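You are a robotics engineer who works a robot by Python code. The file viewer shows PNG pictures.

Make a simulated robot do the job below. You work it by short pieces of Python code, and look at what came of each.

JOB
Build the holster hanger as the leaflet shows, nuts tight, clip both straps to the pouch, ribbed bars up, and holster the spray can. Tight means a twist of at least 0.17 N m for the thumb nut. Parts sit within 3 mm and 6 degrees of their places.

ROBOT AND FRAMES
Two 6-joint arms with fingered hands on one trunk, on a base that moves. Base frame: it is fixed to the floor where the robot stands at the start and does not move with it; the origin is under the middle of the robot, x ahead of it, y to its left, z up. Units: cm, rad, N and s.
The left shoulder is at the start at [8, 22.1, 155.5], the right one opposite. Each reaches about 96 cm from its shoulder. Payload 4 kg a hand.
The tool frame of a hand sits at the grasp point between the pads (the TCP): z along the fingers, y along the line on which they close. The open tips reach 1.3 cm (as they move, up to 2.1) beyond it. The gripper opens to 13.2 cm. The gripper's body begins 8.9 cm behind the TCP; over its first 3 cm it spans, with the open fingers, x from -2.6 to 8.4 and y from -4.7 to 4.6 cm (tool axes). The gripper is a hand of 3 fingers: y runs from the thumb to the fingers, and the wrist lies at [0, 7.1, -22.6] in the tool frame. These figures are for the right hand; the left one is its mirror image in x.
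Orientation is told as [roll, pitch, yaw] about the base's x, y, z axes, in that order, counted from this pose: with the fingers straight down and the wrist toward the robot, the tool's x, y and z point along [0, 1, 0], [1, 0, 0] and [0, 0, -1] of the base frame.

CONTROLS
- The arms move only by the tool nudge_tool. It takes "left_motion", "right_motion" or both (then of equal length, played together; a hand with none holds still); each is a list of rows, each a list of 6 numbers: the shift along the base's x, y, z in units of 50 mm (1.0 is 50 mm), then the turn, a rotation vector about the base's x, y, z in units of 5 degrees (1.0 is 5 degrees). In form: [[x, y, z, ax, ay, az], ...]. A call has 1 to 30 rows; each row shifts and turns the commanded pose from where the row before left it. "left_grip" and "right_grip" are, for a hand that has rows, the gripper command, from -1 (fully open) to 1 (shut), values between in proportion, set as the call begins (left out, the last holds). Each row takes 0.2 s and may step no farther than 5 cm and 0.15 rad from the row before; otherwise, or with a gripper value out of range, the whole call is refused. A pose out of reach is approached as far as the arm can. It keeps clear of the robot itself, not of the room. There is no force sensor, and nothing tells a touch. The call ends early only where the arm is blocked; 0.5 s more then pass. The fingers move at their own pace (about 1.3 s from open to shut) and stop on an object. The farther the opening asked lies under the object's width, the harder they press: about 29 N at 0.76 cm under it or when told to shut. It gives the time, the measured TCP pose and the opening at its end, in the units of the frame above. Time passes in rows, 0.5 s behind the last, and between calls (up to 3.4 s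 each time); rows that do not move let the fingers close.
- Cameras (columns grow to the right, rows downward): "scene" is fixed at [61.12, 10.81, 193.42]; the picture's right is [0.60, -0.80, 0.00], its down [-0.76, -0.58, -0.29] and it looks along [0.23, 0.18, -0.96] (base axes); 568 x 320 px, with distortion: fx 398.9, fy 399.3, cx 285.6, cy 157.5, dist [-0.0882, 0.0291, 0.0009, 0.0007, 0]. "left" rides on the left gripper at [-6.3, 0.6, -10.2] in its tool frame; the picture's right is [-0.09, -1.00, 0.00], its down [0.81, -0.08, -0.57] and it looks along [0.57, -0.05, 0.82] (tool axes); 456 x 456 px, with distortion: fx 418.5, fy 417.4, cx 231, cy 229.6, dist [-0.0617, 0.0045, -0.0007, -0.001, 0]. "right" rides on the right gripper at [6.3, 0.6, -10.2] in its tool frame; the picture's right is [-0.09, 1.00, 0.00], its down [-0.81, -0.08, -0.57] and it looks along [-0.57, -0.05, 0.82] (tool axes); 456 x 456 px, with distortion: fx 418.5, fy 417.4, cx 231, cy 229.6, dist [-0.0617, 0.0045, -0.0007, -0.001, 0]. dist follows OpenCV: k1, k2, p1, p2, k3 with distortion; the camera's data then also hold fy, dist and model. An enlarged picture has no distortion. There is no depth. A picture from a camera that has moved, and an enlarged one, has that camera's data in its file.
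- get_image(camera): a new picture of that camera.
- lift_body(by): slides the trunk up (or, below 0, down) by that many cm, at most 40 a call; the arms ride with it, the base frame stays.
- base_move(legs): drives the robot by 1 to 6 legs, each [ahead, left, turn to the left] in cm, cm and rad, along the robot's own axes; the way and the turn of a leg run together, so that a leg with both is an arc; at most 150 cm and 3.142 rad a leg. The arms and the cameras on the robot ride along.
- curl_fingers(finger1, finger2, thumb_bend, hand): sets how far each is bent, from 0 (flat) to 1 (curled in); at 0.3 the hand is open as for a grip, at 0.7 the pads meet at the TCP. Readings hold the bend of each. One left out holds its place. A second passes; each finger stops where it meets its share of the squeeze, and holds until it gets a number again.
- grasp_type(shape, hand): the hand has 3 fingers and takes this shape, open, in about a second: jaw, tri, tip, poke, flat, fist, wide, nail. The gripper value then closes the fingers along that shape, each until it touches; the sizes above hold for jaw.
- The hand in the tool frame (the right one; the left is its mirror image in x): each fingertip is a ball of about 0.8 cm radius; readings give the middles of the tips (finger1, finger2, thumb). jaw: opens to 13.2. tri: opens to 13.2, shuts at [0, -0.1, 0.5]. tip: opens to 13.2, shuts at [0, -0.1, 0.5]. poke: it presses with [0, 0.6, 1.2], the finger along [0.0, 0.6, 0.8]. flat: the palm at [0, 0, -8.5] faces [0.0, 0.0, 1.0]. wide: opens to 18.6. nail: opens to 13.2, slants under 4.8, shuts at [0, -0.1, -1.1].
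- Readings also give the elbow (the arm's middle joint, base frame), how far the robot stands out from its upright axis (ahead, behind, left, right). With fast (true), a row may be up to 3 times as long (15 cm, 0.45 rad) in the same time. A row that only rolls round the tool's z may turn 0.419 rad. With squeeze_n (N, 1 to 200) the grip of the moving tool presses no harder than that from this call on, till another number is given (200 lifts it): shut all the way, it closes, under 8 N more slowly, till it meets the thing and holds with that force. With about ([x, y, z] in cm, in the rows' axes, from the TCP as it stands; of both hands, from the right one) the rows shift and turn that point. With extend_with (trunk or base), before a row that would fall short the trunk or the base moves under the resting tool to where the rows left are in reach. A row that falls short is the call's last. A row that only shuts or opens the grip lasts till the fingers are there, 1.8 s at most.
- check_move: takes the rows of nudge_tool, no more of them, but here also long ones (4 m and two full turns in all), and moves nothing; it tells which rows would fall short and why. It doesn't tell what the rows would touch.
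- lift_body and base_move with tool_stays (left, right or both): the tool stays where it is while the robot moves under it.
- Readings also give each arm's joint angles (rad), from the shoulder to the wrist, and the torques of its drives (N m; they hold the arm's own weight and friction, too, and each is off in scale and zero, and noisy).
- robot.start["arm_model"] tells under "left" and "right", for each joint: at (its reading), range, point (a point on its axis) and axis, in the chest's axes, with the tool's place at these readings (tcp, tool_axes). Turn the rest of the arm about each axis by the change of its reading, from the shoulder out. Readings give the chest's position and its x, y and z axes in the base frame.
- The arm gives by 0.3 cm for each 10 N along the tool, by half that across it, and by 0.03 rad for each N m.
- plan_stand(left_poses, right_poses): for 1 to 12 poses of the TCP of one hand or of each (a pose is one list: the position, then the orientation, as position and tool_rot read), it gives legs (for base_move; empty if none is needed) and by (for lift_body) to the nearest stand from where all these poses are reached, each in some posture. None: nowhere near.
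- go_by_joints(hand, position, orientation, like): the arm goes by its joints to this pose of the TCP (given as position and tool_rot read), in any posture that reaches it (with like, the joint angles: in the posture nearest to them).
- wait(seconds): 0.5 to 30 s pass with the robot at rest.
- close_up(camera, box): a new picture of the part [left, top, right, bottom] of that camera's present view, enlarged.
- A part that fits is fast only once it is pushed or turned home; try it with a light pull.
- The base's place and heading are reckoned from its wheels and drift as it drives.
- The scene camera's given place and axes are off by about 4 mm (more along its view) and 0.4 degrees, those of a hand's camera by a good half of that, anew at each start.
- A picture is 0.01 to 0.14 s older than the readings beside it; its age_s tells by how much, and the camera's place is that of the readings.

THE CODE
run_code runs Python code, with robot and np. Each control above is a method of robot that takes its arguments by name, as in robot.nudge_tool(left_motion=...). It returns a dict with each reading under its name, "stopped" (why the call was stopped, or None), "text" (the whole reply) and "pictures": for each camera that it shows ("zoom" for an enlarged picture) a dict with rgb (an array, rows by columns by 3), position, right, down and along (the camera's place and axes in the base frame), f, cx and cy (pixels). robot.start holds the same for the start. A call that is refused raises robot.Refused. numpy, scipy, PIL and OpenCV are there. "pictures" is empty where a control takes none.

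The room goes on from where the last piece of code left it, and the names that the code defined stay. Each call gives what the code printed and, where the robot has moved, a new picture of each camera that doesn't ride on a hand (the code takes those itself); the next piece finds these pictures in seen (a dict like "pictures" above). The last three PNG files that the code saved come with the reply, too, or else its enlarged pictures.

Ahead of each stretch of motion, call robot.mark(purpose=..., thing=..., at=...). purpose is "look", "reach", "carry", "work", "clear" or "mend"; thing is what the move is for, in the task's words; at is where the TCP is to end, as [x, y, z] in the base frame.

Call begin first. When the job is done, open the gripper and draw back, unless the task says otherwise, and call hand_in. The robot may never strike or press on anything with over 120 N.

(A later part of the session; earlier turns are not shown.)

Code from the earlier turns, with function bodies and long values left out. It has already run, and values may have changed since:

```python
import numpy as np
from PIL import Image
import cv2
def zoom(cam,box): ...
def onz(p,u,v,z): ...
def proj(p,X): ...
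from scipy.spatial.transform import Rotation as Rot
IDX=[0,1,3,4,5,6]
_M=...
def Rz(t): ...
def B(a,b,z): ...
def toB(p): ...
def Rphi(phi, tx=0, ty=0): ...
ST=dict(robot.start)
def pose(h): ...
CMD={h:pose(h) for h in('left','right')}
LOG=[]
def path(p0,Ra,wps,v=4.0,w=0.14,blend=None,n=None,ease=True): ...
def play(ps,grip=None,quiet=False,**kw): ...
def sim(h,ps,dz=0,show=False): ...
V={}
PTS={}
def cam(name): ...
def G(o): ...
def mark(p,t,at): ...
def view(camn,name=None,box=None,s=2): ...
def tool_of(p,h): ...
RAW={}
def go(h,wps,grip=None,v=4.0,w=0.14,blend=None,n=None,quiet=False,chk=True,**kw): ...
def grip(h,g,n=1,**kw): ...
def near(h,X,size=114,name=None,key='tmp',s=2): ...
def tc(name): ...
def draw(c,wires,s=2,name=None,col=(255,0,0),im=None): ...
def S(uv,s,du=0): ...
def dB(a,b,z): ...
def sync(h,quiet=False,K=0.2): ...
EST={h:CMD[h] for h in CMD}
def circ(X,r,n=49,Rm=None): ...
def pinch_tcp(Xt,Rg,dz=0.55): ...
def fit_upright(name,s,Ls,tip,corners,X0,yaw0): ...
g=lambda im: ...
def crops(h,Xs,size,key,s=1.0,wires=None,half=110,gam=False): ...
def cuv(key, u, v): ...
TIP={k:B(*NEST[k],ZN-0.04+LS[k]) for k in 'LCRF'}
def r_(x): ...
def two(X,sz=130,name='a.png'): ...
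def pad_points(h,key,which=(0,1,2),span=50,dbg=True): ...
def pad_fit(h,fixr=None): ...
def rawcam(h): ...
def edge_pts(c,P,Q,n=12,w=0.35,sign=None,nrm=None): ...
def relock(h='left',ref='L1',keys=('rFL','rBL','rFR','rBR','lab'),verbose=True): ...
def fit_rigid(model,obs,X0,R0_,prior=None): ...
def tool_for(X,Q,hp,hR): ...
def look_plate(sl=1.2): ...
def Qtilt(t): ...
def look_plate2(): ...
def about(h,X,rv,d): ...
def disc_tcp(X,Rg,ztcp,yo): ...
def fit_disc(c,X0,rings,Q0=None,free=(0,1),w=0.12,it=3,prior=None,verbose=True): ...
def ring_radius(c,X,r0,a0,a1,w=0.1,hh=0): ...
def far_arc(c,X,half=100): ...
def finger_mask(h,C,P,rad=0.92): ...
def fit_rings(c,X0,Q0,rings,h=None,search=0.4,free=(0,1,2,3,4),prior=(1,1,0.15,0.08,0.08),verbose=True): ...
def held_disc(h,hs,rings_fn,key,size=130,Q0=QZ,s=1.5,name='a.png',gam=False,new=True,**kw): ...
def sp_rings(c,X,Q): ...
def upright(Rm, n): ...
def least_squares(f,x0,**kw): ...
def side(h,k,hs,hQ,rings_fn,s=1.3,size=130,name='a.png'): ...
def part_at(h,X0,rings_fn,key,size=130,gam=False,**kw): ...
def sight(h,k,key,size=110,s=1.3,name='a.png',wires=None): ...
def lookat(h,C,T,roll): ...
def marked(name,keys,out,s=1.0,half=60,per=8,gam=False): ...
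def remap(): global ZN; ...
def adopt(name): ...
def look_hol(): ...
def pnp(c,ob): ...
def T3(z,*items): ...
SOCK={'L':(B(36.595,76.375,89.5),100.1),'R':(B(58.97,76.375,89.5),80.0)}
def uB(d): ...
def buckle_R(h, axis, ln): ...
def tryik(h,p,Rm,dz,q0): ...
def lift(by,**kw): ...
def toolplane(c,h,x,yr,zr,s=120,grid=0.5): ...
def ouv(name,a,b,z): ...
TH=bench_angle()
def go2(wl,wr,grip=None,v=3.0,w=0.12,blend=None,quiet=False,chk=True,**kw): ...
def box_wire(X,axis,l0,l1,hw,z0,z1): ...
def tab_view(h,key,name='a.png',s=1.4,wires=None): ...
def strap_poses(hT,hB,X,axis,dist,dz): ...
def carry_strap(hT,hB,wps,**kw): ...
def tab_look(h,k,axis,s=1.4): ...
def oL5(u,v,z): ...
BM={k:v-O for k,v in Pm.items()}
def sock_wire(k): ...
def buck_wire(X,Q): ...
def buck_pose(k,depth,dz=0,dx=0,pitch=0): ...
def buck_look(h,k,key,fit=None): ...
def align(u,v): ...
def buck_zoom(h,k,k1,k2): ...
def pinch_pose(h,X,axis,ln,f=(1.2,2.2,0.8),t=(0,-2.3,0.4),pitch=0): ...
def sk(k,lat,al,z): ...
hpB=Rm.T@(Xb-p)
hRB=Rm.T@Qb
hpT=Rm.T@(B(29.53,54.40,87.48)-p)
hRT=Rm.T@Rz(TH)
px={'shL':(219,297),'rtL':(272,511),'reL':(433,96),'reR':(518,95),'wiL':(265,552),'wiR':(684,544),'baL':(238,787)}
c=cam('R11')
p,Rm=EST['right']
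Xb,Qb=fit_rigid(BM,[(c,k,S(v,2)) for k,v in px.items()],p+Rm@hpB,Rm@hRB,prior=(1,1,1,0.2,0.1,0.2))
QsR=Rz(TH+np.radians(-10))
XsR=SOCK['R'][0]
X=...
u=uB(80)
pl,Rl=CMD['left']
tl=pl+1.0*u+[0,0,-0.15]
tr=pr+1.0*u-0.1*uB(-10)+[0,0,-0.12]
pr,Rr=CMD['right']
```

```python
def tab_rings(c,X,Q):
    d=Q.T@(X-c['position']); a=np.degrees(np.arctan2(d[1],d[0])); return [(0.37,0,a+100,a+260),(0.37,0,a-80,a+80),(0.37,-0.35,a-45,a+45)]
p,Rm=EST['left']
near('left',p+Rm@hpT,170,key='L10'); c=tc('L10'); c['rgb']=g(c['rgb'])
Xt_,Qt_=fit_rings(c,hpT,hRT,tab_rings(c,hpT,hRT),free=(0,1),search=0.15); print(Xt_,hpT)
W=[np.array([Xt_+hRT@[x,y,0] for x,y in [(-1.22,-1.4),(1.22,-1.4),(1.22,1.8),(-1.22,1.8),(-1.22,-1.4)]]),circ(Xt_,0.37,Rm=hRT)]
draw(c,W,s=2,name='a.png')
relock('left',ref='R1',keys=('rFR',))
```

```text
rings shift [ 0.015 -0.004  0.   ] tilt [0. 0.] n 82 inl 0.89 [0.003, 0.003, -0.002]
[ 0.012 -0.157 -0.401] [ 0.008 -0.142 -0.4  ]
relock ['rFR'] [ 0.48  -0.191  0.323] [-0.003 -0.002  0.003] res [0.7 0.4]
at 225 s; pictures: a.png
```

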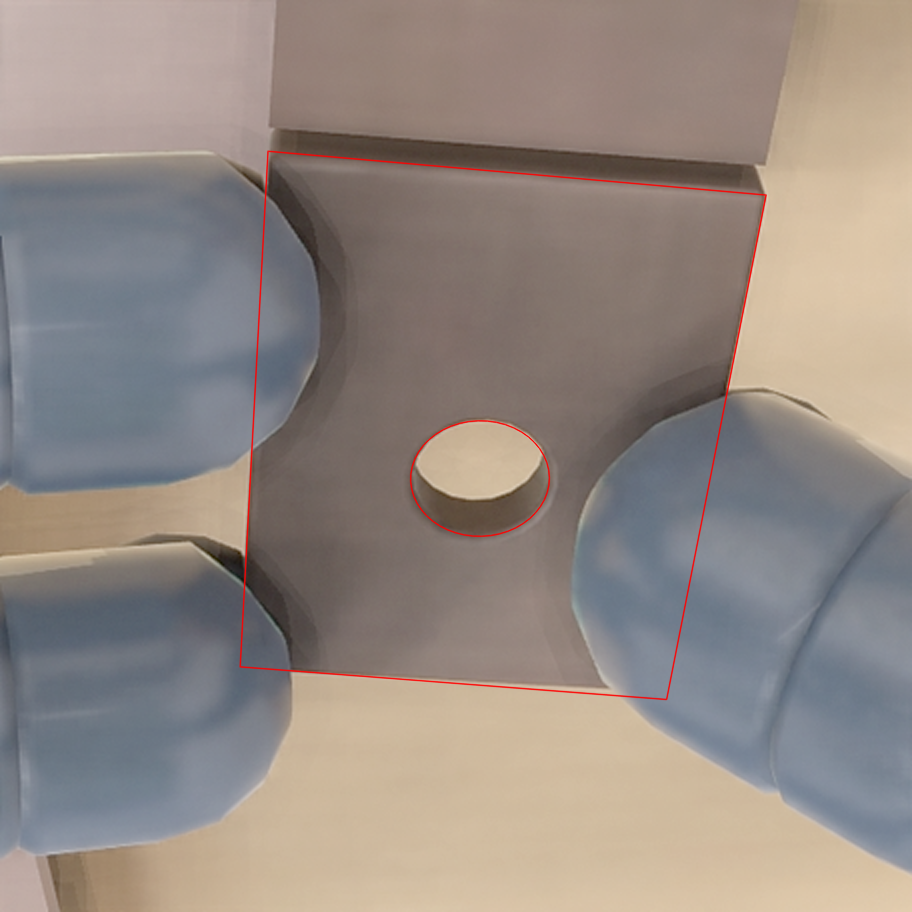

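```python
hpT=Xt_.copy()
sync('left',True,K=0)
im=crops('left',[PTS['rFR'],TIP['F']],76,'pL',s=1.0,wires=[[circ(PTS['rFR'],0.45)],[circ(TIP['F'],0.2)]],half=160)
im2=crops('right',[PTS['rBR'],TIP['C'],PTS['rFR']],76,'pR',s=1.0,wires=[[circ(PTS['rBR'],0.45)],[circ(TIP['C'],0.2)],[circ(PTS['rFR'],0.45)]],half=160)
Image.fromarray(np.hstack([im,im2])).save('a.png')
```

```text
at 225 s; pictures: a.png
```

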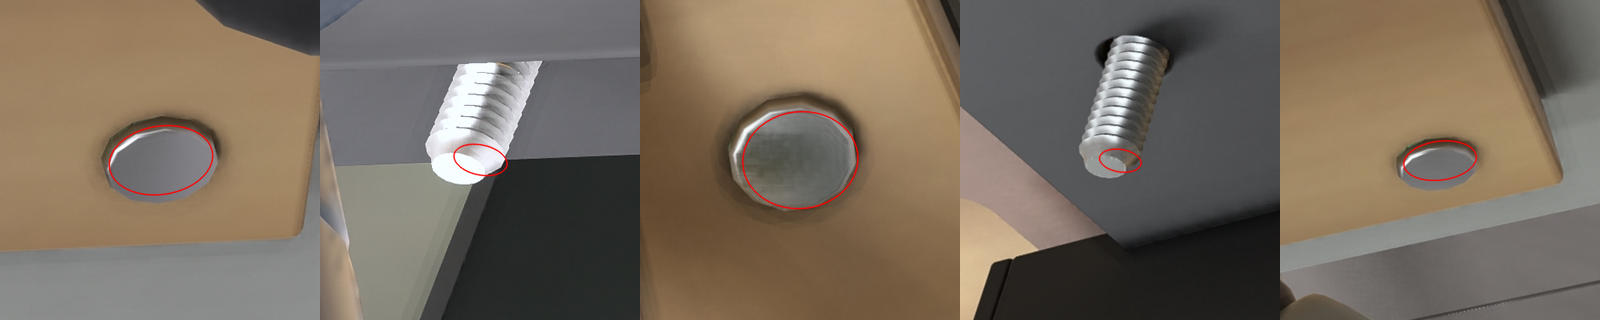

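```python
wl=tool_for(TIP['R']+dB(0,0,0.7),Rz(TH+np.radians(-9)),hpT,hRT)
pl,Rl=CMD['left']; pr,Rr=CMD['right']
tr=B(68,69.5,94.5); Rr2=Rphi(-55)
mark('carry','strap',wl[0])
go2([(pl+0.15*(wl[0]-pl),Rl,0.1),(wl[0]+[0,0,0.4],wl[1],0.8),(wl[0],wl[1],0.4)],[(B(65,73,94.5),Rphi(-36)),(tr,Rr2)],v=3)
tab_look('left','R',81)
```

```text
sim left rows 9 worst 0.01 margin 0.70 jump 0.03 q [-0.614  0.46   0.     1.204  0.573 -1.259  2.142]
sim right rows 9 worst 0.01 margin 0.38 jump 0.07 q [ 0.192  0.318  0.     1.542  0.568 -1.449  2.207]
left at [56.473 62.866 90.293] phi 170.8 miss [ 0.105 -0.05  -0.061] (cam-tcp [ 0.087 -0.047 -0.172] ) rot [-0.003  0.002 -0.002] open 1.43 chest 145.36
right at [67.978 69.507 94.507] phi -55.1 miss [-0.112  0.035  0.037] (cam-tcp [ 0.121  0.067 -0.027] ) rot [-0.     0.006 -0.003] open 3.91 chest 145.36
hole [56.628 62.83  90.693] tip [56.607 62.839 90.005]
at 227 s; pictures: scene, a.png
```

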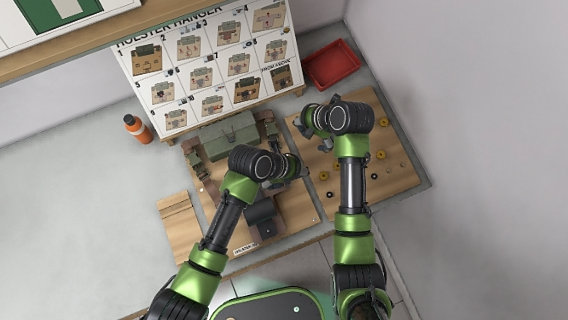

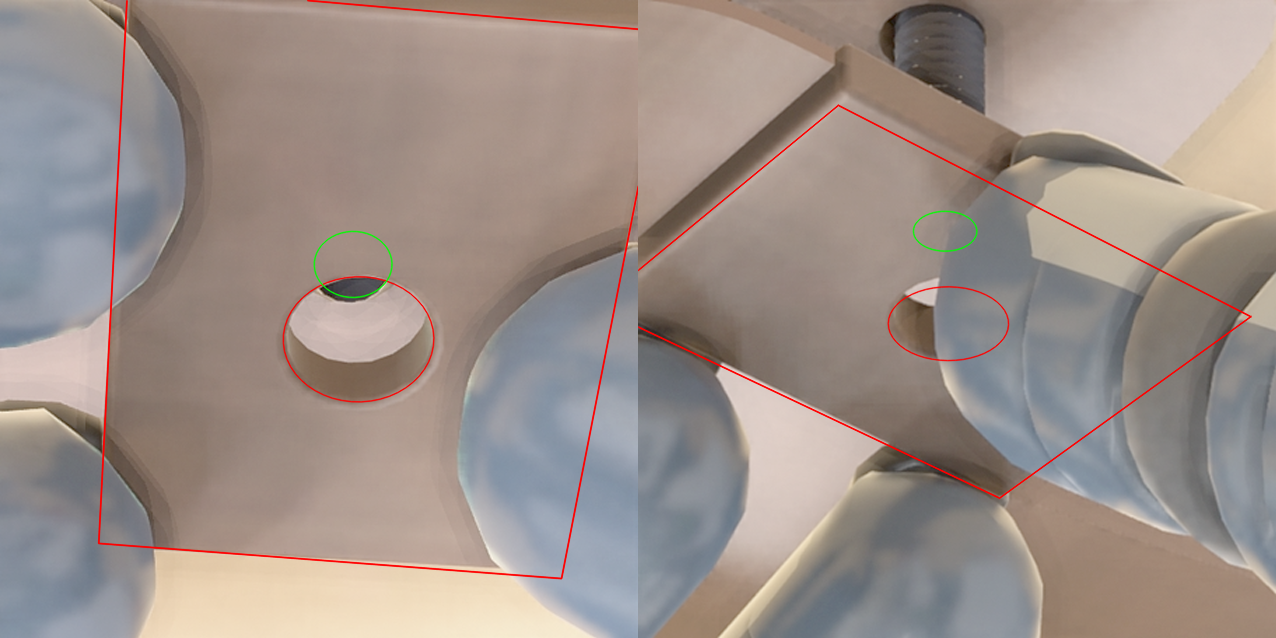

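```python
pl,Rl=CMD['left']; t=pl+dB(-0.02,0.0,-1.0)
mark('carry','strap',t)
go('left',[(t,Rl)],v=0.35)
tab_look('left','R',81)
```

```text
left at [56.441 62.874 89.277] phi 170.7 miss [-0.058  0.042 -0.083] (cam-tcp [ 0.186  0.098 -0.14 ] ) rot [-0.003  0.001 -0.002] open 1.43 chest 145.36
hole [56.596 62.838 89.676] tip [56.607 62.839 90.005]
at 228 s; pictures: scene, a.png
```

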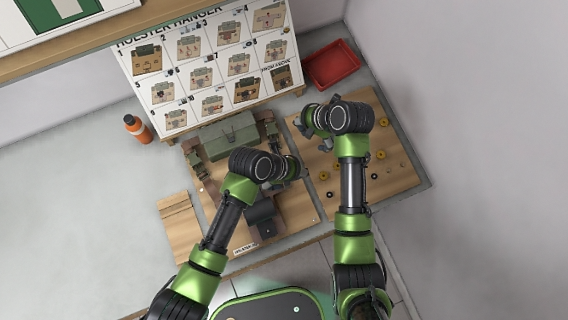

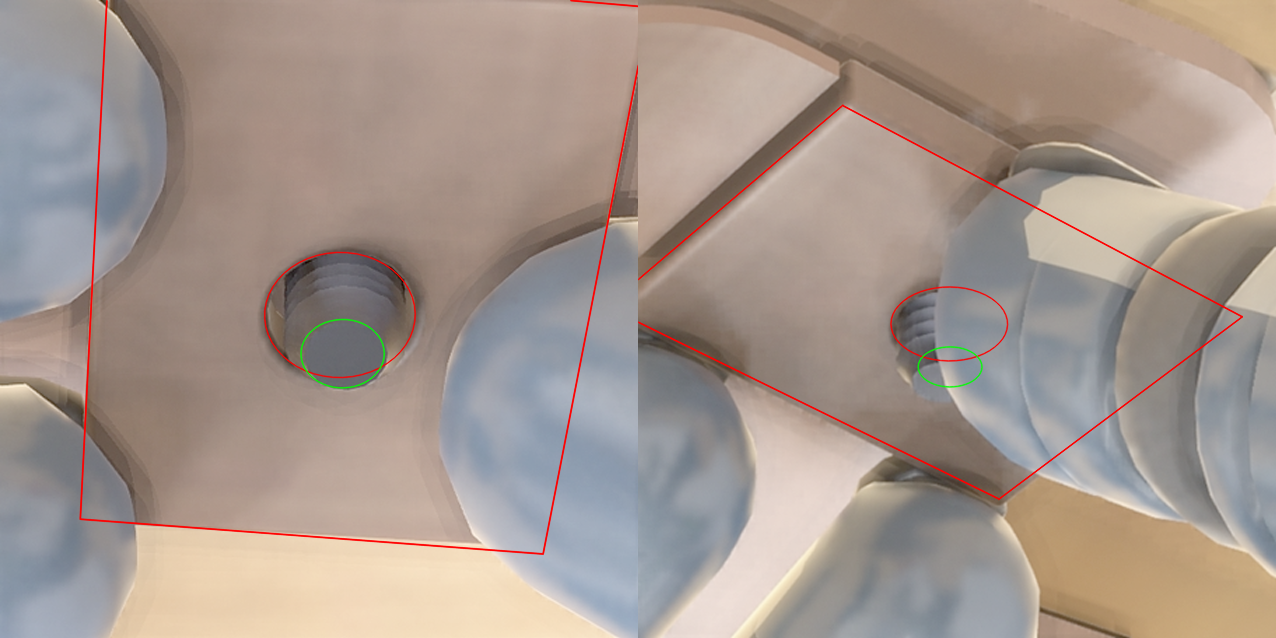

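```python
pl,Rl=CMD['left']; t=pl+dB(0,0.0,-0.8)
mark('carry','strap',t)
go('left',[(t,Rl)],v=0.4)
res=[]; q0=np.array(ST['left_joint angles']); T_=B(47,60,90)
for ca,cb,cz in [(a,b,z) for a in (12,16,20) for b in (44,52,60,68,76) for z in (102,106)]:
    for roll in range(0,360,15):
        p_,R_=lookat('left',B(ca,cb,cz),T_,roll)
        if toB(p_)[0]>27: continue
        ang=np.degrees(np.linalg.norm(Rot.from_matrix(R_@Rl.T).as_rotvec()))
        if ang>100: continue
        wr=p_+R_@np.array([0,7.1,-22.6])
        if wr[2]<100: continue
        q,e=tryik('left',p_,R_,0,q0); q2,e2=tryik('left',p_,R_,13,q)
        rng=_M['left']['rng'][IDX]; mg=min(np.minimum(qq[IDX]-rng[:,0],rng[:,1]-qq[IDX]).min() for qq in(q,))
        if e<0.05 and mg>0.2: res.append((round(ang),ca,cb,cz,roll,toB(p_).round(0).tolist(),toB(wr).round(0).tolist(),q.tolist(),e2))
res.sort(key=lambda r:r[0])
for r in res[:14]: print(r)
```

```text
left at [56.453 62.866 88.483] phi 170.7 miss [ 0.059 -0.043  0.032] (cam-tcp [-0.004  0.09  -0.022] ) rot [-0.002  0.001 -0.002] open 1.44 chest 145.36
(57, 16, 76, 106, 45, [26.0, 72.0, 101.0], [6.0, 66.0, 112.0], [0.31, 0.08, 0.0, 1.71, 1.41, -1.38, 2.04], np.float64(0.0))
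(58, 16, 76, 106, 60, [26.0, 72.0, 101.0], [4.0, 67.0, 109.0], [0.34, 0.09, 0.0, 1.6, 1.61, -1.48, 1.74], np.float64(0.0))
(59, 16, 76, 106, 30, [26.0, 71.0, 100.0], [7.0, 67.0, 115.0], [0.26, 0.1, 0.0, 1.77, 1.18, -1.34, 2.35], np.float64(0.0))
(60, 12, 76, 106, 45, [22.0, 72.0, 101.0], [2.0, 66.0, 112.0], [0.4, 0.08, 0.0, 1.69, 1.44, -1.42, 2.05], np.float64(0.0))
(61, 12, 76, 106, 60, [22.0, 72.0, 101.0], [0.0, 66.0, 108.0], [0.43, 0.09, 0.0, 1.59, 1.64, -1.52, 1.76], np.float64(0.0))
(61, 16, 76, 102, 45, [26.0, 71.0, 98.0], [5.0, 67.0, 107.0], [0.32, 0.08, 0.0, 1.57, 1.51, -1.37, 1.96], np.float64(0.0))
(62, 12, 76, 106, 30, [22.0, 72.0, 101.0], [4.0, 67.0, 115.0], [0.35, 0.1, 0.0, 1.76, 1.22, -1.38, 2.35], np.float64(0.0))
(63, 16, 68, 106, 60, [26.0, 66.0, 100.0], [7.0, 56.0, 109.0], [0.32, -0.2, 0.0, 1.91, 1.55, -1.24, 1.74], np.float64(0.0))
(63, 16, 76, 102, 30, [26.0, 71.0, 98.0], [7.0, 67.0, 111.0], [0.28, 0.1, 0.0, 1.64, 1.28, -1.32, 2.28], np.float64(0.0))
(63, 16, 76, 102, 60, [26.0, 71.0, 98.0], [4.0, 67.0, 104.0], [0.35, 0.1, 0.0, 1.45, 1.7, -1.49, 1.66], np.float64(0.0))
(63, 16, 76, 106, 75, [26.0, 72.0, 101.0], [3.0, 68.0, 105.0], [0.36, 0.13, 0.0, 1.46, 1.77, -1.64, 1.47], np.float64(0.0))
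(64, 12, 76, 102, 45, [22.0, 72.0, 98.0], [1.0, 66.0, 107.0], [0.41, 0.09, 0.0, 1.56, 1.53, -1.41, 1.97], np.float64(0.0))
(64, 16, 68, 106, 45, [26.0, 66.0, 100.0], [8.0, 56.0, 112.0], [0.26, -0.2, 0.0, 2.0, 1.3, -1.13, 2.1], np.float64(0.0))
(64, 16, 76, 106, 15, [26.0, 71.0, 100.0], [9.0, 68.0, 118.0], [0.21, 0.14, 0.0, 1.79, 0.95, -1.38, 2.65], np.float64(0.0))
at 229 s; pictures: scene
```

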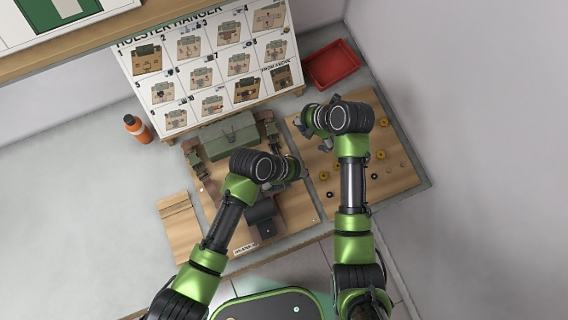

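```python
for r in [r for r in res if r[2]==60][:6]: print(r)
r=[r for r in res if r[2]==60 and r[1]==12 and r[3]==106][0]; print(r)
WL=lookat('left',B(*r[1:4]),T_,r[4])
pl,Rl=CMD['left']
wps=[(pl+dB(0,0,2.4),Rl,1.2),(pl+dB(-1.5,0.5,8.5),Rl,3),(B(40,61,100),Rot.from_rotvec(0.4*Rot.from_matrix(WL[1]@Rl.T).as_rotvec()).as_matrix()@Rl),WL]
assert sim('left',path(*CMD['left'],wps))
mark('clear','strap',WL[0])
grip('left',G(2.3),2)
go('left',wps,v=4.5)
sync('right',True,K=0)
near('right',TIP['R']+dB(0,1,-1),110,key='tmp'); c=cam('tmp'); c['rgb']=g(c['rgb']); i1=draw(c,box_wire(B(56.61,62.84,88.82),80,-1.4,1.8,1.22,0,0),s=1.5)
i2=cv2.resize(g(view('left')['rgb']),i1.shape[:2],interpolation=cv2.INTER_CUBIC)
Image.fromarray(np.hstack([i1,i2])).save('a.png')
z_=zoom('scene',[185,125,305,250]); Image.fromarray(cv2.resize(z_['rgb'],None,fx=2.4,fy=2.4,interpolation=cv2.INTER_CUBIC)).save('b.png')
```

```text
(70, 16, 60, 106, 75, [27.0, 61.0, 100.0], [8.0, 47.0, 106.0], [0.3, -0.45, 0.0, 2.01, 1.75, -1.11, 1.32], np.float64(0.0))
(71, 16, 60, 106, 60, [26.0, 61.0, 100.0], [10.0, 46.0, 109.0], [0.22, -0.48, 0.0, 2.12, 1.54, -0.9, 1.67], np.float64(0.0))
(72, 16, 60, 106, 90, [27.0, 61.0, 101.0], [7.0, 48.0, 103.0], [0.36, -0.4, 0.0, 1.89, 1.86, -1.36, 1.06], np.float64(0.0))
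(73, 12, 60, 106, 60, [23.0, 61.0, 101.0], [6.0, 46.0, 109.0], [0.42, -0.46, 0.0, 2.1, 1.59, -1.09, 1.68], np.float64(0.0))
(73, 12, 60, 106, 75, [23.0, 61.0, 101.0], [4.0, 47.0, 105.0], [0.48, -0.43, 0.0, 1.98, 1.78, -1.29, 1.37], np.float64(0.0))
(74, 16, 60, 106, 45, [26.0, 60.0, 100.0], [11.0, 47.0, 112.0], [0.15, -0.47, 0.0, 2.2, 1.17, -0.77, 2.17], np.float64(0.0))
(73, 12, 60, 106, 60, [23.0, 61.0, 101.0], [6.0, 46.0, 109.0], [0.42, -0.46, 0.0, 2.1, 1.59, -1.09, 1.68], np.float64(0.0))
sim left rows 15 worst 0.01 margin 0.21 jump 0.19 q [ 0.421 -0.462  0.     2.098  1.594 -1.089  1.678]
open 2.22 bend [0.69, 0.69, 0.48] tips [[-1.24, 1.89, -1.06], [1.16, 1.91, -1.08], [0.0, -1.99, -1.18]]
sim left rows 15 worst 0.01 margin 0.21 jump 0.19 q [ 0.422 -0.462  0.     2.099  1.594 -1.089  1.678]
left at [ 23.425  60.607 100.668] phi -143.6 miss [ 3.339  0.025 -0.2  ] (cam-tcp [0.15  0.026 0.055] ) rot [-0.026  0.109 -0.095] open 2.31 chest 145.42
at 233 s; pictures: scene, a.png, b.png
```

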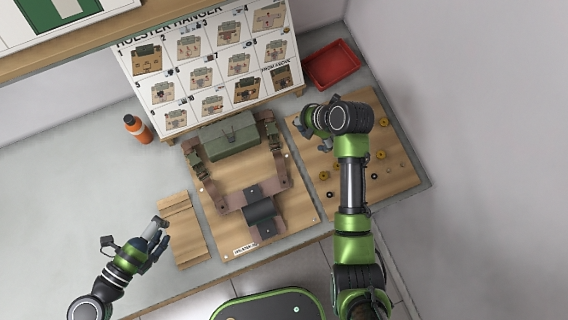

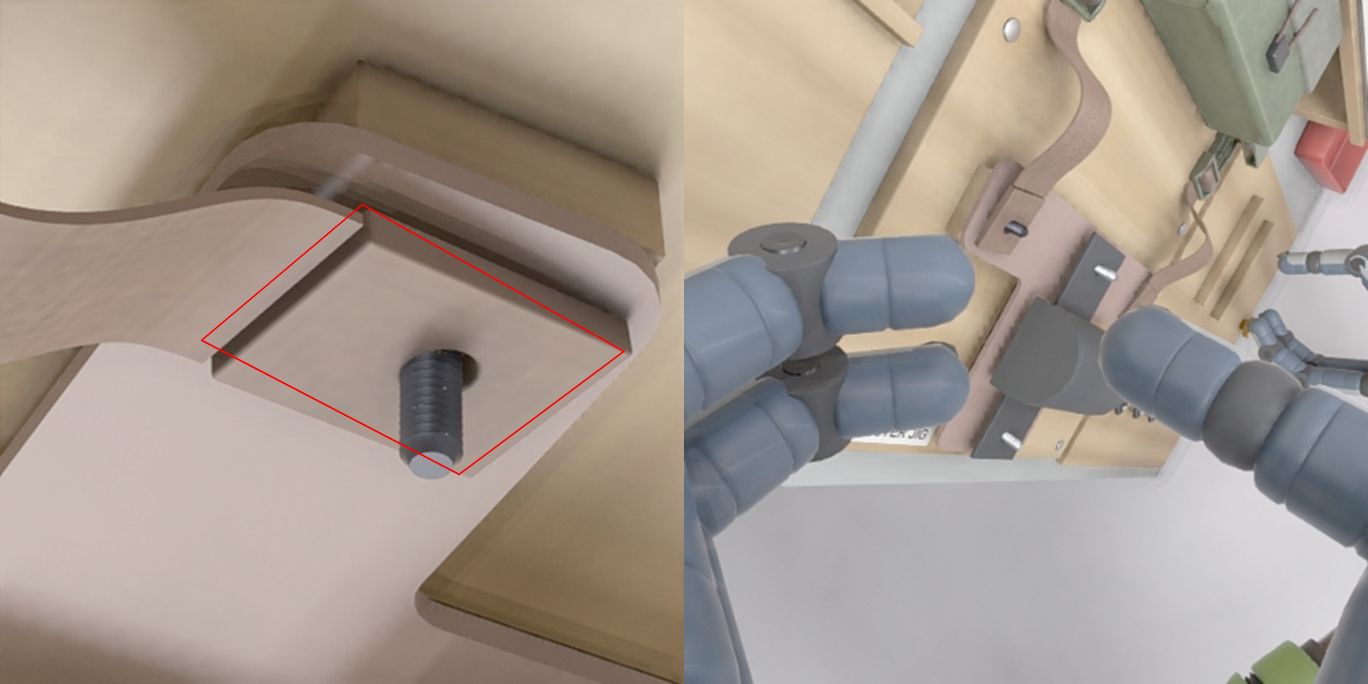

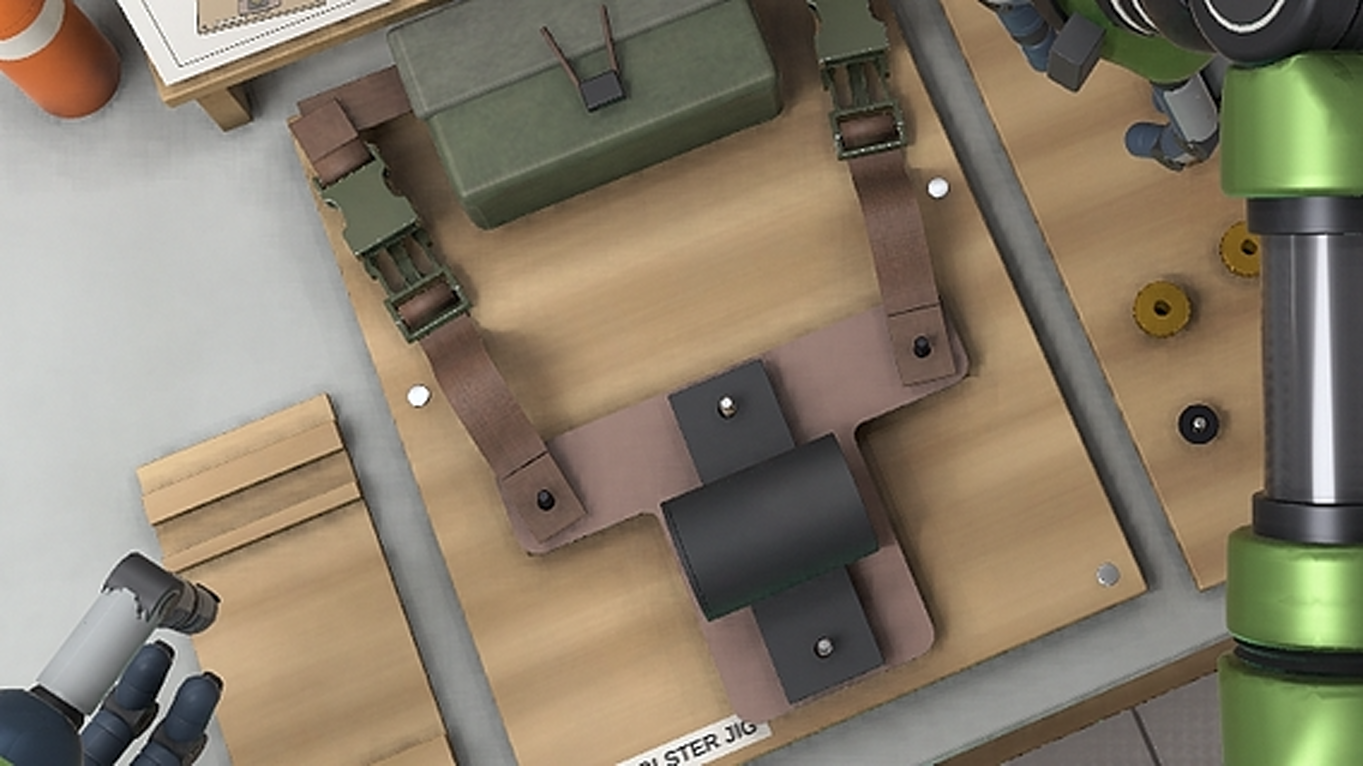

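```python
print(LOG[-1]); print(toB(ST['left_elbow']))
sync('left',K=0)
```

```text
time_s: 233.4
left_position: [52.09, 40.47, 100.48]
left_tool_rot: [0.017, 0.823, -3.008]
left_opening: 2.31
left_shape: nail
left_bend: [0.69, 0.69, 0.48]
left_fingertips: [[-1.24, 1.89, -1.06], [1.16, 1.91, -1.08], [0.0, -2.06, -1.15]]
left_joint angles: [0.271, -0.436, 0.0, 2.143, 1.436, -1.047, 1.766]
left_joint torques: [-0.54, 1.59, -3.42, 9.03, 1.03, 0.29, -0.08]
left_elbow: [16.76, 6.19, 109.71]
left hand out of reach, approached as far as the arm can: row 14 (row 14: the arm would meet the robot's body; short by 2.3 cm and 0.105 rad)
right_position: [93.02, 28.06, 94.41]
right_tool_rot: [-0.005, 0.001, -1.466]
right_opening: 3.91
right_shape: jaw
right_bend: [0.58, 0.58, 0.58]
right_fingertips: [[1.17, 2.75, 0.51], [-1.26, 2.75, 0.48], [0.01, -2.93, 0.41]]
right_joint angles: [0.195, 0.307, 0.0, 1.56, 0.574, -1.454, 2.211]
right_joint torques: [-1.46, 15.88, 0.26, 9.62, 0.54, 0.45, 0.47]
right_elbow: [67.57, -0.68, 111.11]
left joints allow a turn about the tool's z of: [1.571, -0.698]
trunk travel left (down, up): [-70.6, 13.4]
robot x, y, heading: [33.86, -2.71, 0.887]
stands out: [67.6, 29.0, 34.0, 37.6]
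chest position: [34.1, -2.2, 145.42]
chest axes: [[0.6333, 0.7739, -0.0019], [-0.7739, 0.6333, 0.0002], [0.0014, 0.0013, 1.0]]
[ 11.676  13.523 109.71 ]
left at [ 23.425  60.607 100.668] phi -143.6 miss [ 2.671  0.02  -0.16 ] (cam-tcp [0.15  0.026 0.055] ) rot [-0.021  0.087 -0.076] open 2.31 chest 145.42
at 233 s; pictures: none, as the robot has not moved
```

```python
t_,Rt=tool_of(RAW['left'],'left'); CMD['left']=((t_+pose('left')[0])/2,Rt); sync('left',K=0)
_play0=play
def play(ps,grip=None,quiet=False,**kw):
    n0=len(LOG); r=_play0(ps,grip,quiet,**kw)
    for t in LOG[n0:]:
        if 'out of reach' in t:
            print([l for l in t.split('\n') if 'out of reach' in l])
            for h in ps: CMD[h]=pose(h)
            raise RuntimeError('fell short')
    return r
def wX(k): X=PTS[k].copy(); X[2]=87.67; return X
Rg=Rphi(-25); X=wX('p1'); t=disc_tcp(X,Rg,89.9,0.2)
mark('reach','washer',t)
go('right',[(B(67,58,93),Rphi(-32)),(t,Rg,2)],grip=G(2.3),v=4)
near('right',X,130,key='W1'); c=cam('W1'); c['rgb']=g(c['rgb']); draw(c,[circ(X,0.9),circ(X,0.36)],s=2,name='a.png');
```

```text
left at [ 26.096  60.627 100.508] phi -143.6 miss [0. 0. 0.] (cam-tcp [0.15  0.026 0.055] ) rot [-0.001 -0.001  0.   ] open 2.31 chest 145.42
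sim right rows 7 worst 0.01 margin 0.21 jump 0.12 q [ 0.321  0.029  0.     1.779  0.717 -1.795  1.676]
right at [66.376 55.112 89.909] phi -25.1 miss [-0.124  0.088  0.047] (cam-tcp [ 0.043  0.039 -0.007] ) rot [ 0.002  0.002 -0.002] open 2.35 chest 145.33
at 235 s; pictures: scene, a.png
```

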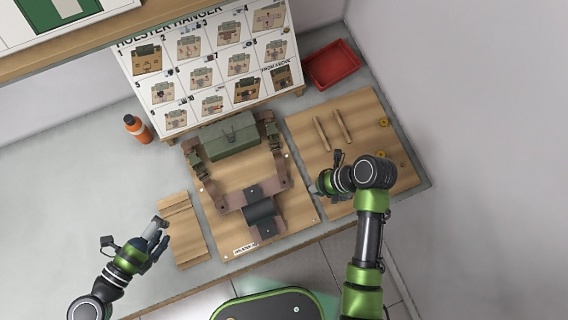

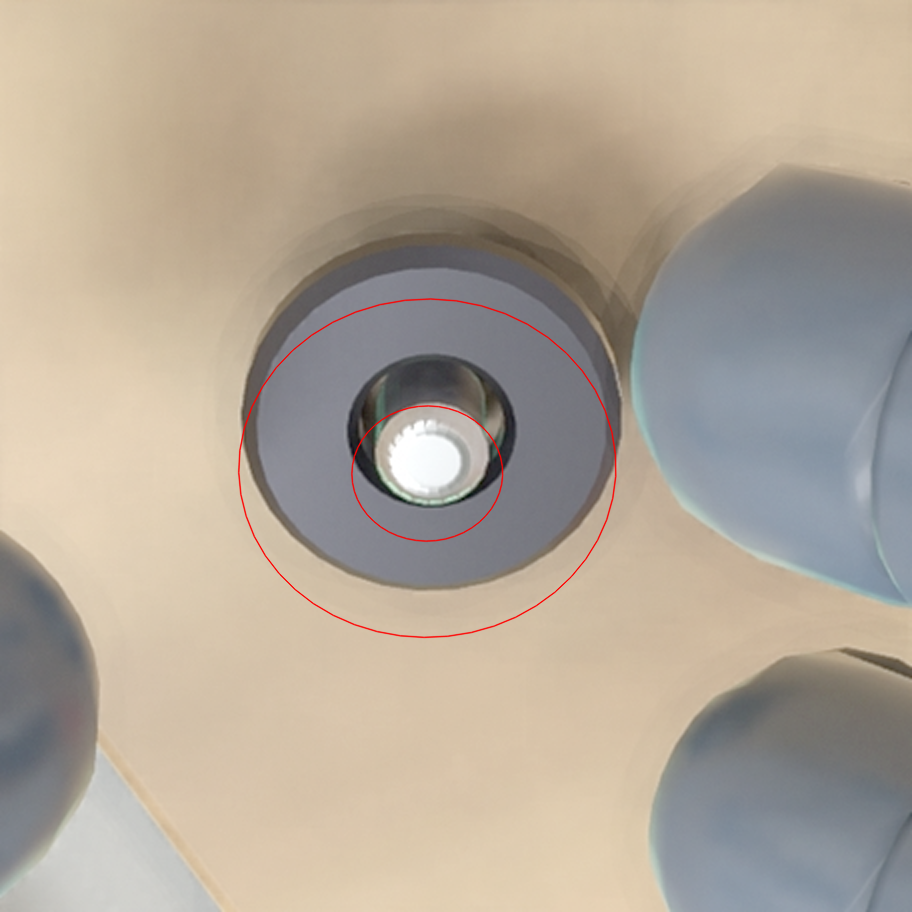

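```python
c=cam('W1'); print('peg pred',(proj(c,PTS['p1'])+.5)*2-.5, toB(onz(c,*S((433,453),2),88.0)), toB(onz(c,*S((432,430),2),87.67)))
ims=[]
for k in V:
    try: c=cam(k)
    except Exception: continue
    for pk in ('p1','p5'):
        X=wX(pk); d=X-c['position']
        if d@c['along']<=0 or k=='W1': continue
        uv=proj(c,X); H,W=c['rgb'].shape[:2]; pc=c['f']/np.linalg.norm(d); db=toB(d); el=np.degrees(np.arctan2(-db[2],np.hypot(db[0],db[1])))
        if 20<uv[0]<W-20 and 20<uv[1]<H-20 and el<60:
            print(k,pk,round(el),round(pc)); s=110/pc; c['rgb']=g(c['rgb'])
            im=draw(c,[circ(X,0.9),circ(PTS[pk],0.15),circ(X-[0,0,0.97],0.5)],s=s); u,v=(uv*s).astype(int); ims.append(cv2.copyMakeBorder(im,180,180,180,180,cv2.BORDER_CONSTANT)[v:v+360,u:u+360])
ims=ims[:8]+[ims[0]*0]*(8-len(ims[:8]))
Image.fromarray(np.vstack([np.hstack(ims[:4]),np.hstack(ims[4:])])).save('a.png')
```

```text
peg pred [427.253 506.964] [66.746 55.239 88.   ] [66.72  55.199 87.67 ]
L1 p1 23 27
L1 p5 18 21
H1L p5 18 31
H8L p5 18 40
H18 p5 51 76
Ls p1 23 16
H31 p1 52 87
at 235 s; pictures: a.png
```

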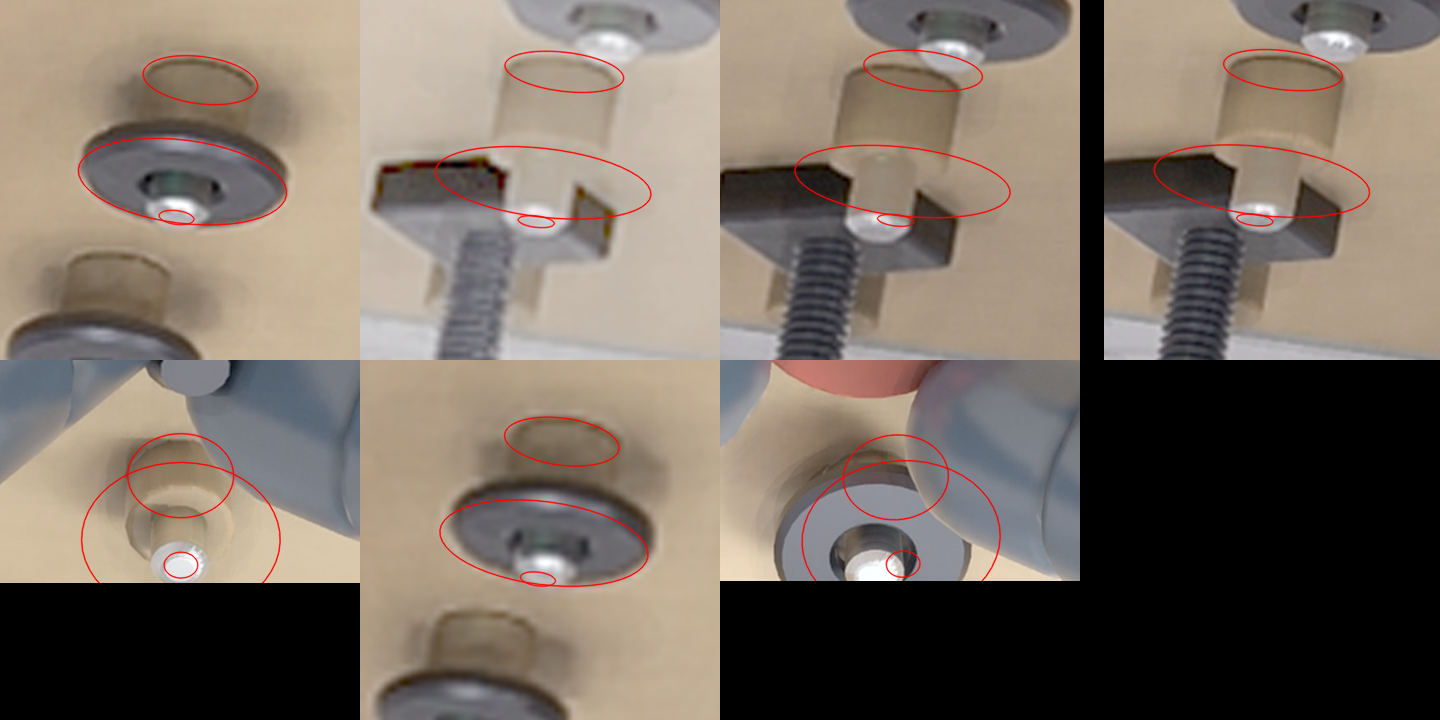

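```python
def wa_rings(c,X,Q):
    d=Q.T@(X-c['position']); a=np.degrees(np.arctan2(d[1],d[0])); return [(0.90,-0.05,a-90,a+90),(0.90,-0.12,a+100,a+260),(0.40,0,a+100,a+260),(0.40,0,a-90,a-45),(0.40,0,a+45,a+90)]
X0=wX('p1'); X0[2]=87.65
Xw,im=part_at('right',X0,wa_rings,'W1',gam=True); print(toB(Xw))
Rg=CMD['right'][1]; t=disc_tcp(Xw,Rg,88.3,0.2)
go('right',[(t+[0,0,0.9],Rg),(t,Rg)],v=0.8)
mark('carry','washer',TIP['L'])
grip('right',G(1.0),3,squeeze_n=4)
go('right',[(t+[0,0,1.2],Rg)],v=0.6); print(ST['right_fingertips'])
hs,hQ,im2=held_disc('right',np.array([0,0.2,0.65]),wa_rings,'W2',gam=True)
```

```text
rings shift [ 0.177  0.082 -0.049] tilt [0. 0.] n 111 inl 0.90 [-0.001, 0.005, -0.001, -0.001, -0.001]
part off map by [ 0.116  0.157 -0.049]
[66.698 55.168 87.601]
right at [66.511 55.249 88.312] phi -25.2 miss [-0.032 -0.016  0.062] (cam-tcp [ 0.032  0.093 -0.135] ) rot [ 0.     0.001 -0.003] open 2.35 chest 145.33
open 1.25 bend [0.67, 0.68, 0.66] tips [[1.15, 1.32, 0.52], [-1.21, 1.19, 0.51], [0.03, -1.39, 0.38]]
right at [66.516 55.242 89.507] phi -25.1 miss [-0.007 -0.053  0.035] (cam-tcp [ 0.021 -0.037 -0.049] ) rot [ 0.001  0.    -0.001] open 1.15 chest 145.33
[[1.15, 1.32, 0.52], [-1.21, 1.19, 0.51], [0.02, -1.25, 0.32]]
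rings shift [0.64  0.162 0.588] tilt [ 0.351 -2.116] n 71 inl 0.58 [-0.002, 0.005, -0.001, -0.001, -0.001]
in tool [0.64  0.038 0.062] normal [-0.037  0.006 -0.999]
at 239 s; pictures: scene, a.png
```

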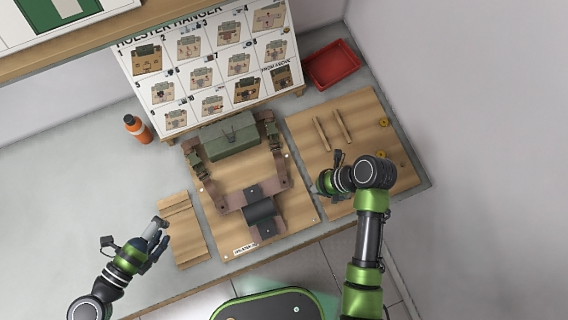

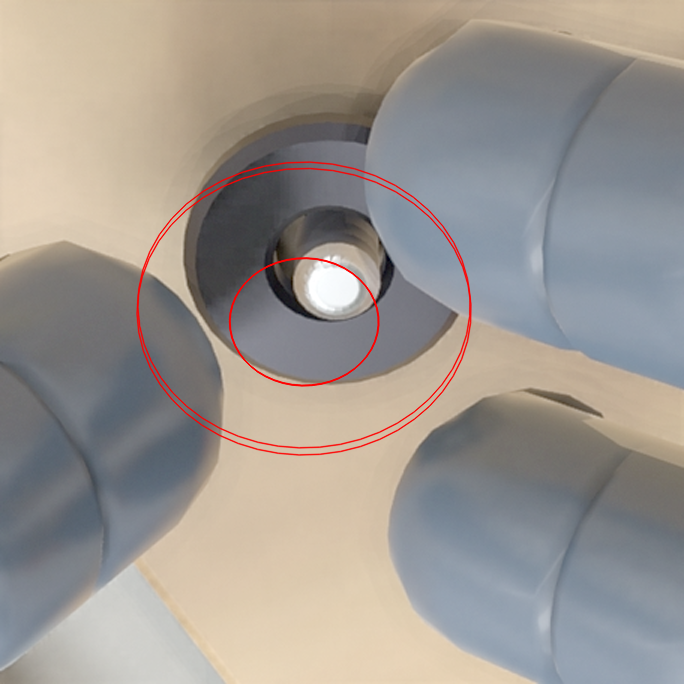

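```python
Xw,im=part_at('right',Xw,wa_rings,'W1',gam=True); print(toB(Xw))
Rg=CMD['right'][1]; t=disc_tcp(Xw,Rg,88.17,0.2)
mark('mend','washer',t)
go('right',[(t+[0,0,1.0],Rg,0.2),(t,Rg)],v=0.6,grip=G(2.0),blend=0); print(ST['right_joint torques'])
near('right',Xw,130,key='W1'); c=cam('W1'); c['rgb']=g(c['rgb']); i1=draw(c,[circ(Xw,0.9),circ(Xw,0.4)],s=1.5)
grip('right',G(0.55),3,squeeze_n=5); sync('right',K=0)
near('right',Xw,130,key='W1'); c=cam('W1'); c['rgb']=g(c['rgb']); i2=draw(c,[circ(Xw,0.9),circ(Xw,0.4)],s=1.5)
Image.fromarray(np.hstack([i1,i2])).save('a.png')
```

```text
rings shift [-0.025  0.078  0.058] tilt [0. 0.] n 68 inl 0.91 [0.002, -0.001, -0.001, -0.001, -0.001]
part off map by [-0.06   0.056  0.058]
[66.639 55.224 87.659]
sim right rows 4 worst 0.01 margin 0.23 jump 0.02 q [ 0.318  0.031  0.     1.728  0.71  -1.756  1.647]
right at [66.451 55.333 88.191] phi -25.1 miss [-0.032  0.122  0.104] (cam-tcp [ 0.106  0.132 -0.232] ) rot [ 0.001  0.001 -0.001] open 2.0 chest 145.34
[-1.3, 10.15, -0.32, 8.02, 0.53, 0.44, 0.31]
open 1.02 bend [0.67, 0.68, 0.67] tips [[1.2, 1.28, 0.53], [-1.21, 1.19, 0.54], [0.0, -1.3, 0.38]]
right at [66.451 55.333 88.191] phi -25.2 miss [ 0.066 -0.082  0.042] (cam-tcp [ 0.04   0.183 -0.095] ) rot [ 0.     0.    -0.001] open 1.02 chest 145.33
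at 242 s; pictures: scene, a.png
```

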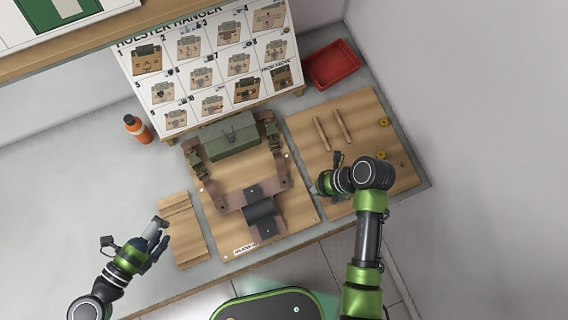

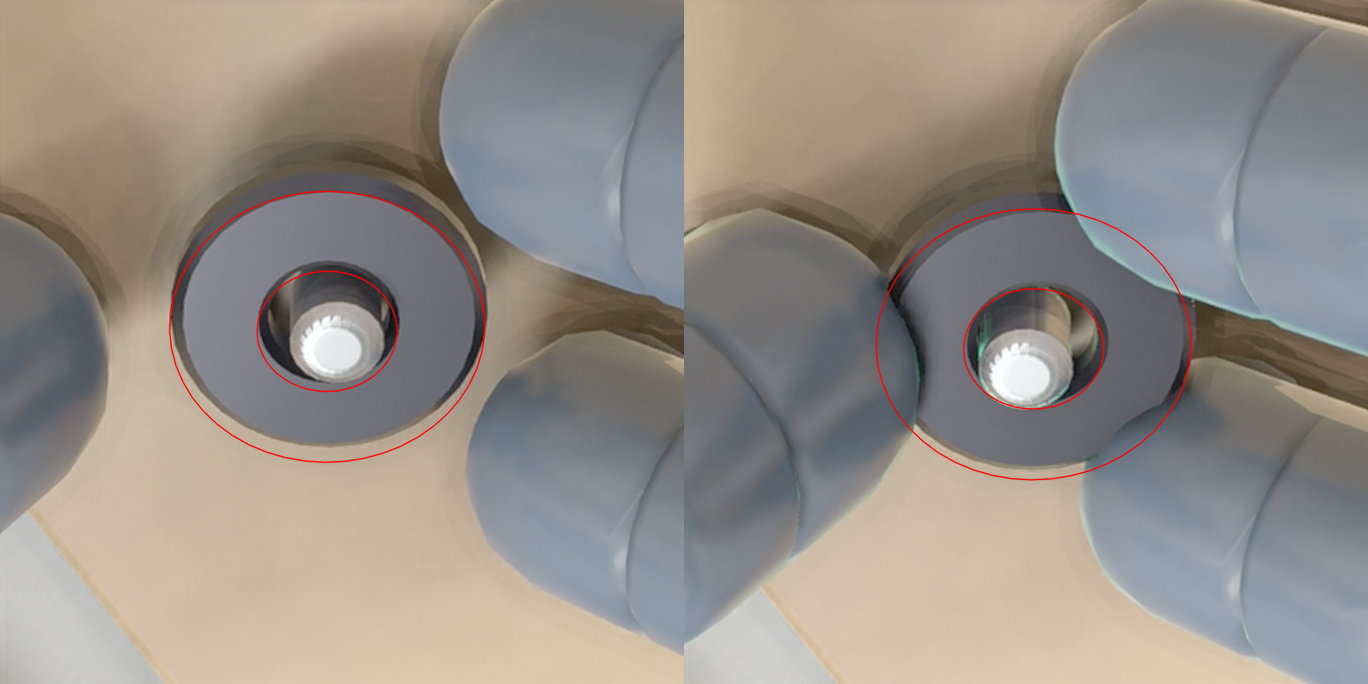

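```python
p,Rg=CMD['right']; t=p-0.1*Rg[:,1]
mark('carry','washer',TIP['L'])
go('right',[(t+[0,0,0.03],Rg,0.1),(t+[0,0,0.9],Rg,0.4)],blend=0); print(ST['right_fingertips'])
hs,hQ,im2=held_disc('right',np.array([0,0.25,0.6]),wa_rings,'W2',gam=True,search=0.3)
```

```text
sim right rows 4 worst 0.01 margin 0.23 jump 0.02 q [ 0.315  0.034  0.     1.751  0.714 -1.774  1.666]
right at [66.348 55.356 89.087] phi -25.1 miss [-0.062 -0.095 -0.019] (cam-tcp [ 0.057  0.081 -0.077] ) rot [ 0.002  0.001 -0.001] open 0.88 chest 145.33
[[1.18, 1.24, 0.48], [-1.21, 1.19, 0.54], [0.0, -1.3, 0.38]]
rings shift [0.026 0.037 0.059] tilt [0.835 0.125] n 72 inl 0.83 [0.001, 0.008, -0.003, -0.003, -0.003]
in tool [0.026 0.213 0.541] normal [ 0.002  0.015 -1.   ]
at 243 s; pictures: scene, a.png
```

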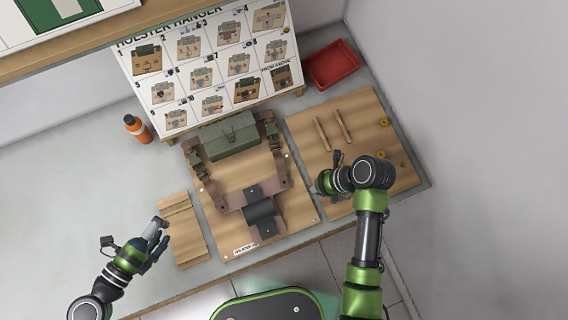

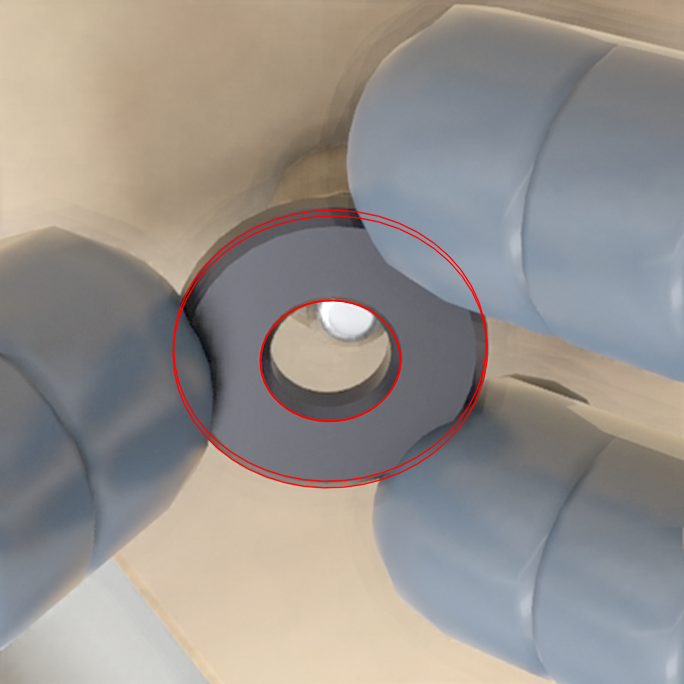

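```python
def over(h,k,Rg,hs,dz,off=np.zeros(3)): return TIP[k]+off+[0,0,dz]-Rg@hs
def wa_look(h,k,key='W3',rings=None):
    global hs,hQ
    rings=rings or wa_rings
    hs,hQ,_=held_disc(h,hs,rings,key,gam=True,search=0.15,size=114,name=None)
    p,Rm=EST[h]; c=cam(key); c['rgb']=g(c['rgb']); X=p+Rm@hs
    im=draw(c,[circ(X,0.4)],s=1.6); draw(c,[circ(TIP[k],0.2),circ(TIP[k]-[0,0,1.1],0.3)],s=1.6,col=(0,255,0),im=im,name='a.png')
    print('disc',toB(X),'tip',toB(TIP[k]),'px',(proj(c,TIP[k])+.5)*1.6-.5)
Rg=Rphi(-10); t=over('right','R',Rg,hs,0.42)
p,_=CMD['right']
mark('carry','washer',t)
go('right',[(p+dB(-1,0.6,2.6),None,2.5),(t+dB(1.0,-0.7,1.9),Rg),(t+[0,0,1.1],Rg,1.5),(t,Rg,0.8)],v=4)
wa_look('right','R')
```

```text
sim right rows 8 worst 0.01 margin 0.18 jump 0.08 q [ 0.028  0.185  0.     1.62   0.714 -1.773  1.699]
right at [56.378 62.831 90.967] phi -9.9 miss [-0.069 -0.098  0.004] (cam-tcp [ 0.105 -0.041 -0.16 ] ) rot [-0.003  0.002  0.001] open 0.89 chest 145.33
rings shift [-0.     0.013  0.012] tilt [-1.377  0.044] n 75 inl 0.92 [0.003, 0.009, -0.003, -0.003, -0.003]
in tool [0.026 0.201 0.529] normal [ 0.001 -0.024 -1.   ]
disc [56.58  62.82  90.438] tip [56.607 62.839 90.005] px [364.841 344.387]
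at 246 s; pictures: scene, a.png
```

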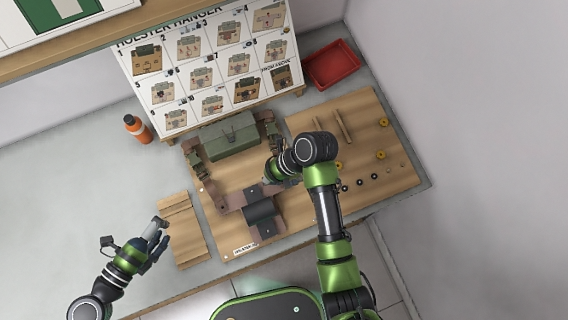

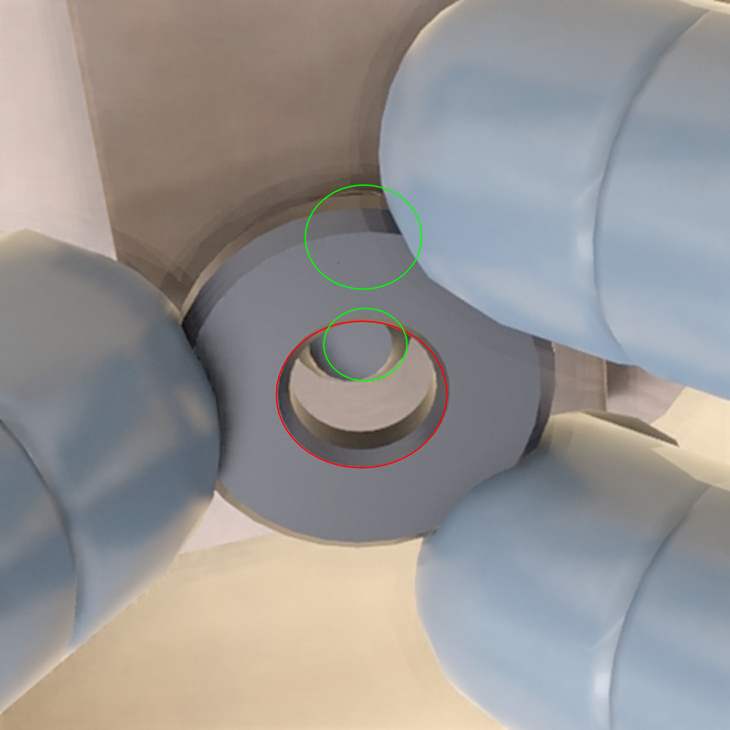

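```python
def wa_down(h,k,px,ztcp,key='W3',s=1.6):
    c=cam(key); Xt=onz(c,*S(px,s),TIP[k][2]); p,Rm=EST[h]; X=p+Rm@hs; d=Xt-X; d[2]=0; print('correct by',toB(d))
    p,Rg=CMD[h]; t=p+d; t2=t.copy(); t2[2]=ztcp
    go(h,[(t+[0,0,-0.05],Rg,0.3),(t2,Rg,0.35)],blend=0)
    near(h,TIP[k],114,key='W4'); c=cam('W4'); c['rgb']=g(c['rgb']); p,Rm=EST[h]; draw(c,[circ(p+Rm@hs,0.4)],s=1.4,name='a.png'); print(ST[h+'_joint torques'],ST[h+'_opening'])
wa_down('right','R',(353,344),90.3)
```

```text
correct by [-0.027  0.036  0.   ]
right at [56.365 62.865 90.303] phi -9.9 miss [ 0.071 -0.005  0.017] (cam-tcp [ 0.05   0.06  -0.087] ) rot [-0.001  0.001  0.001] open 0.83 chest 145.33
[-2.0, 12.4, 0.46, 8.69, 0.41, 0.23, 0.43] 0.83
at 247 s; pictures: scene, a.png
```

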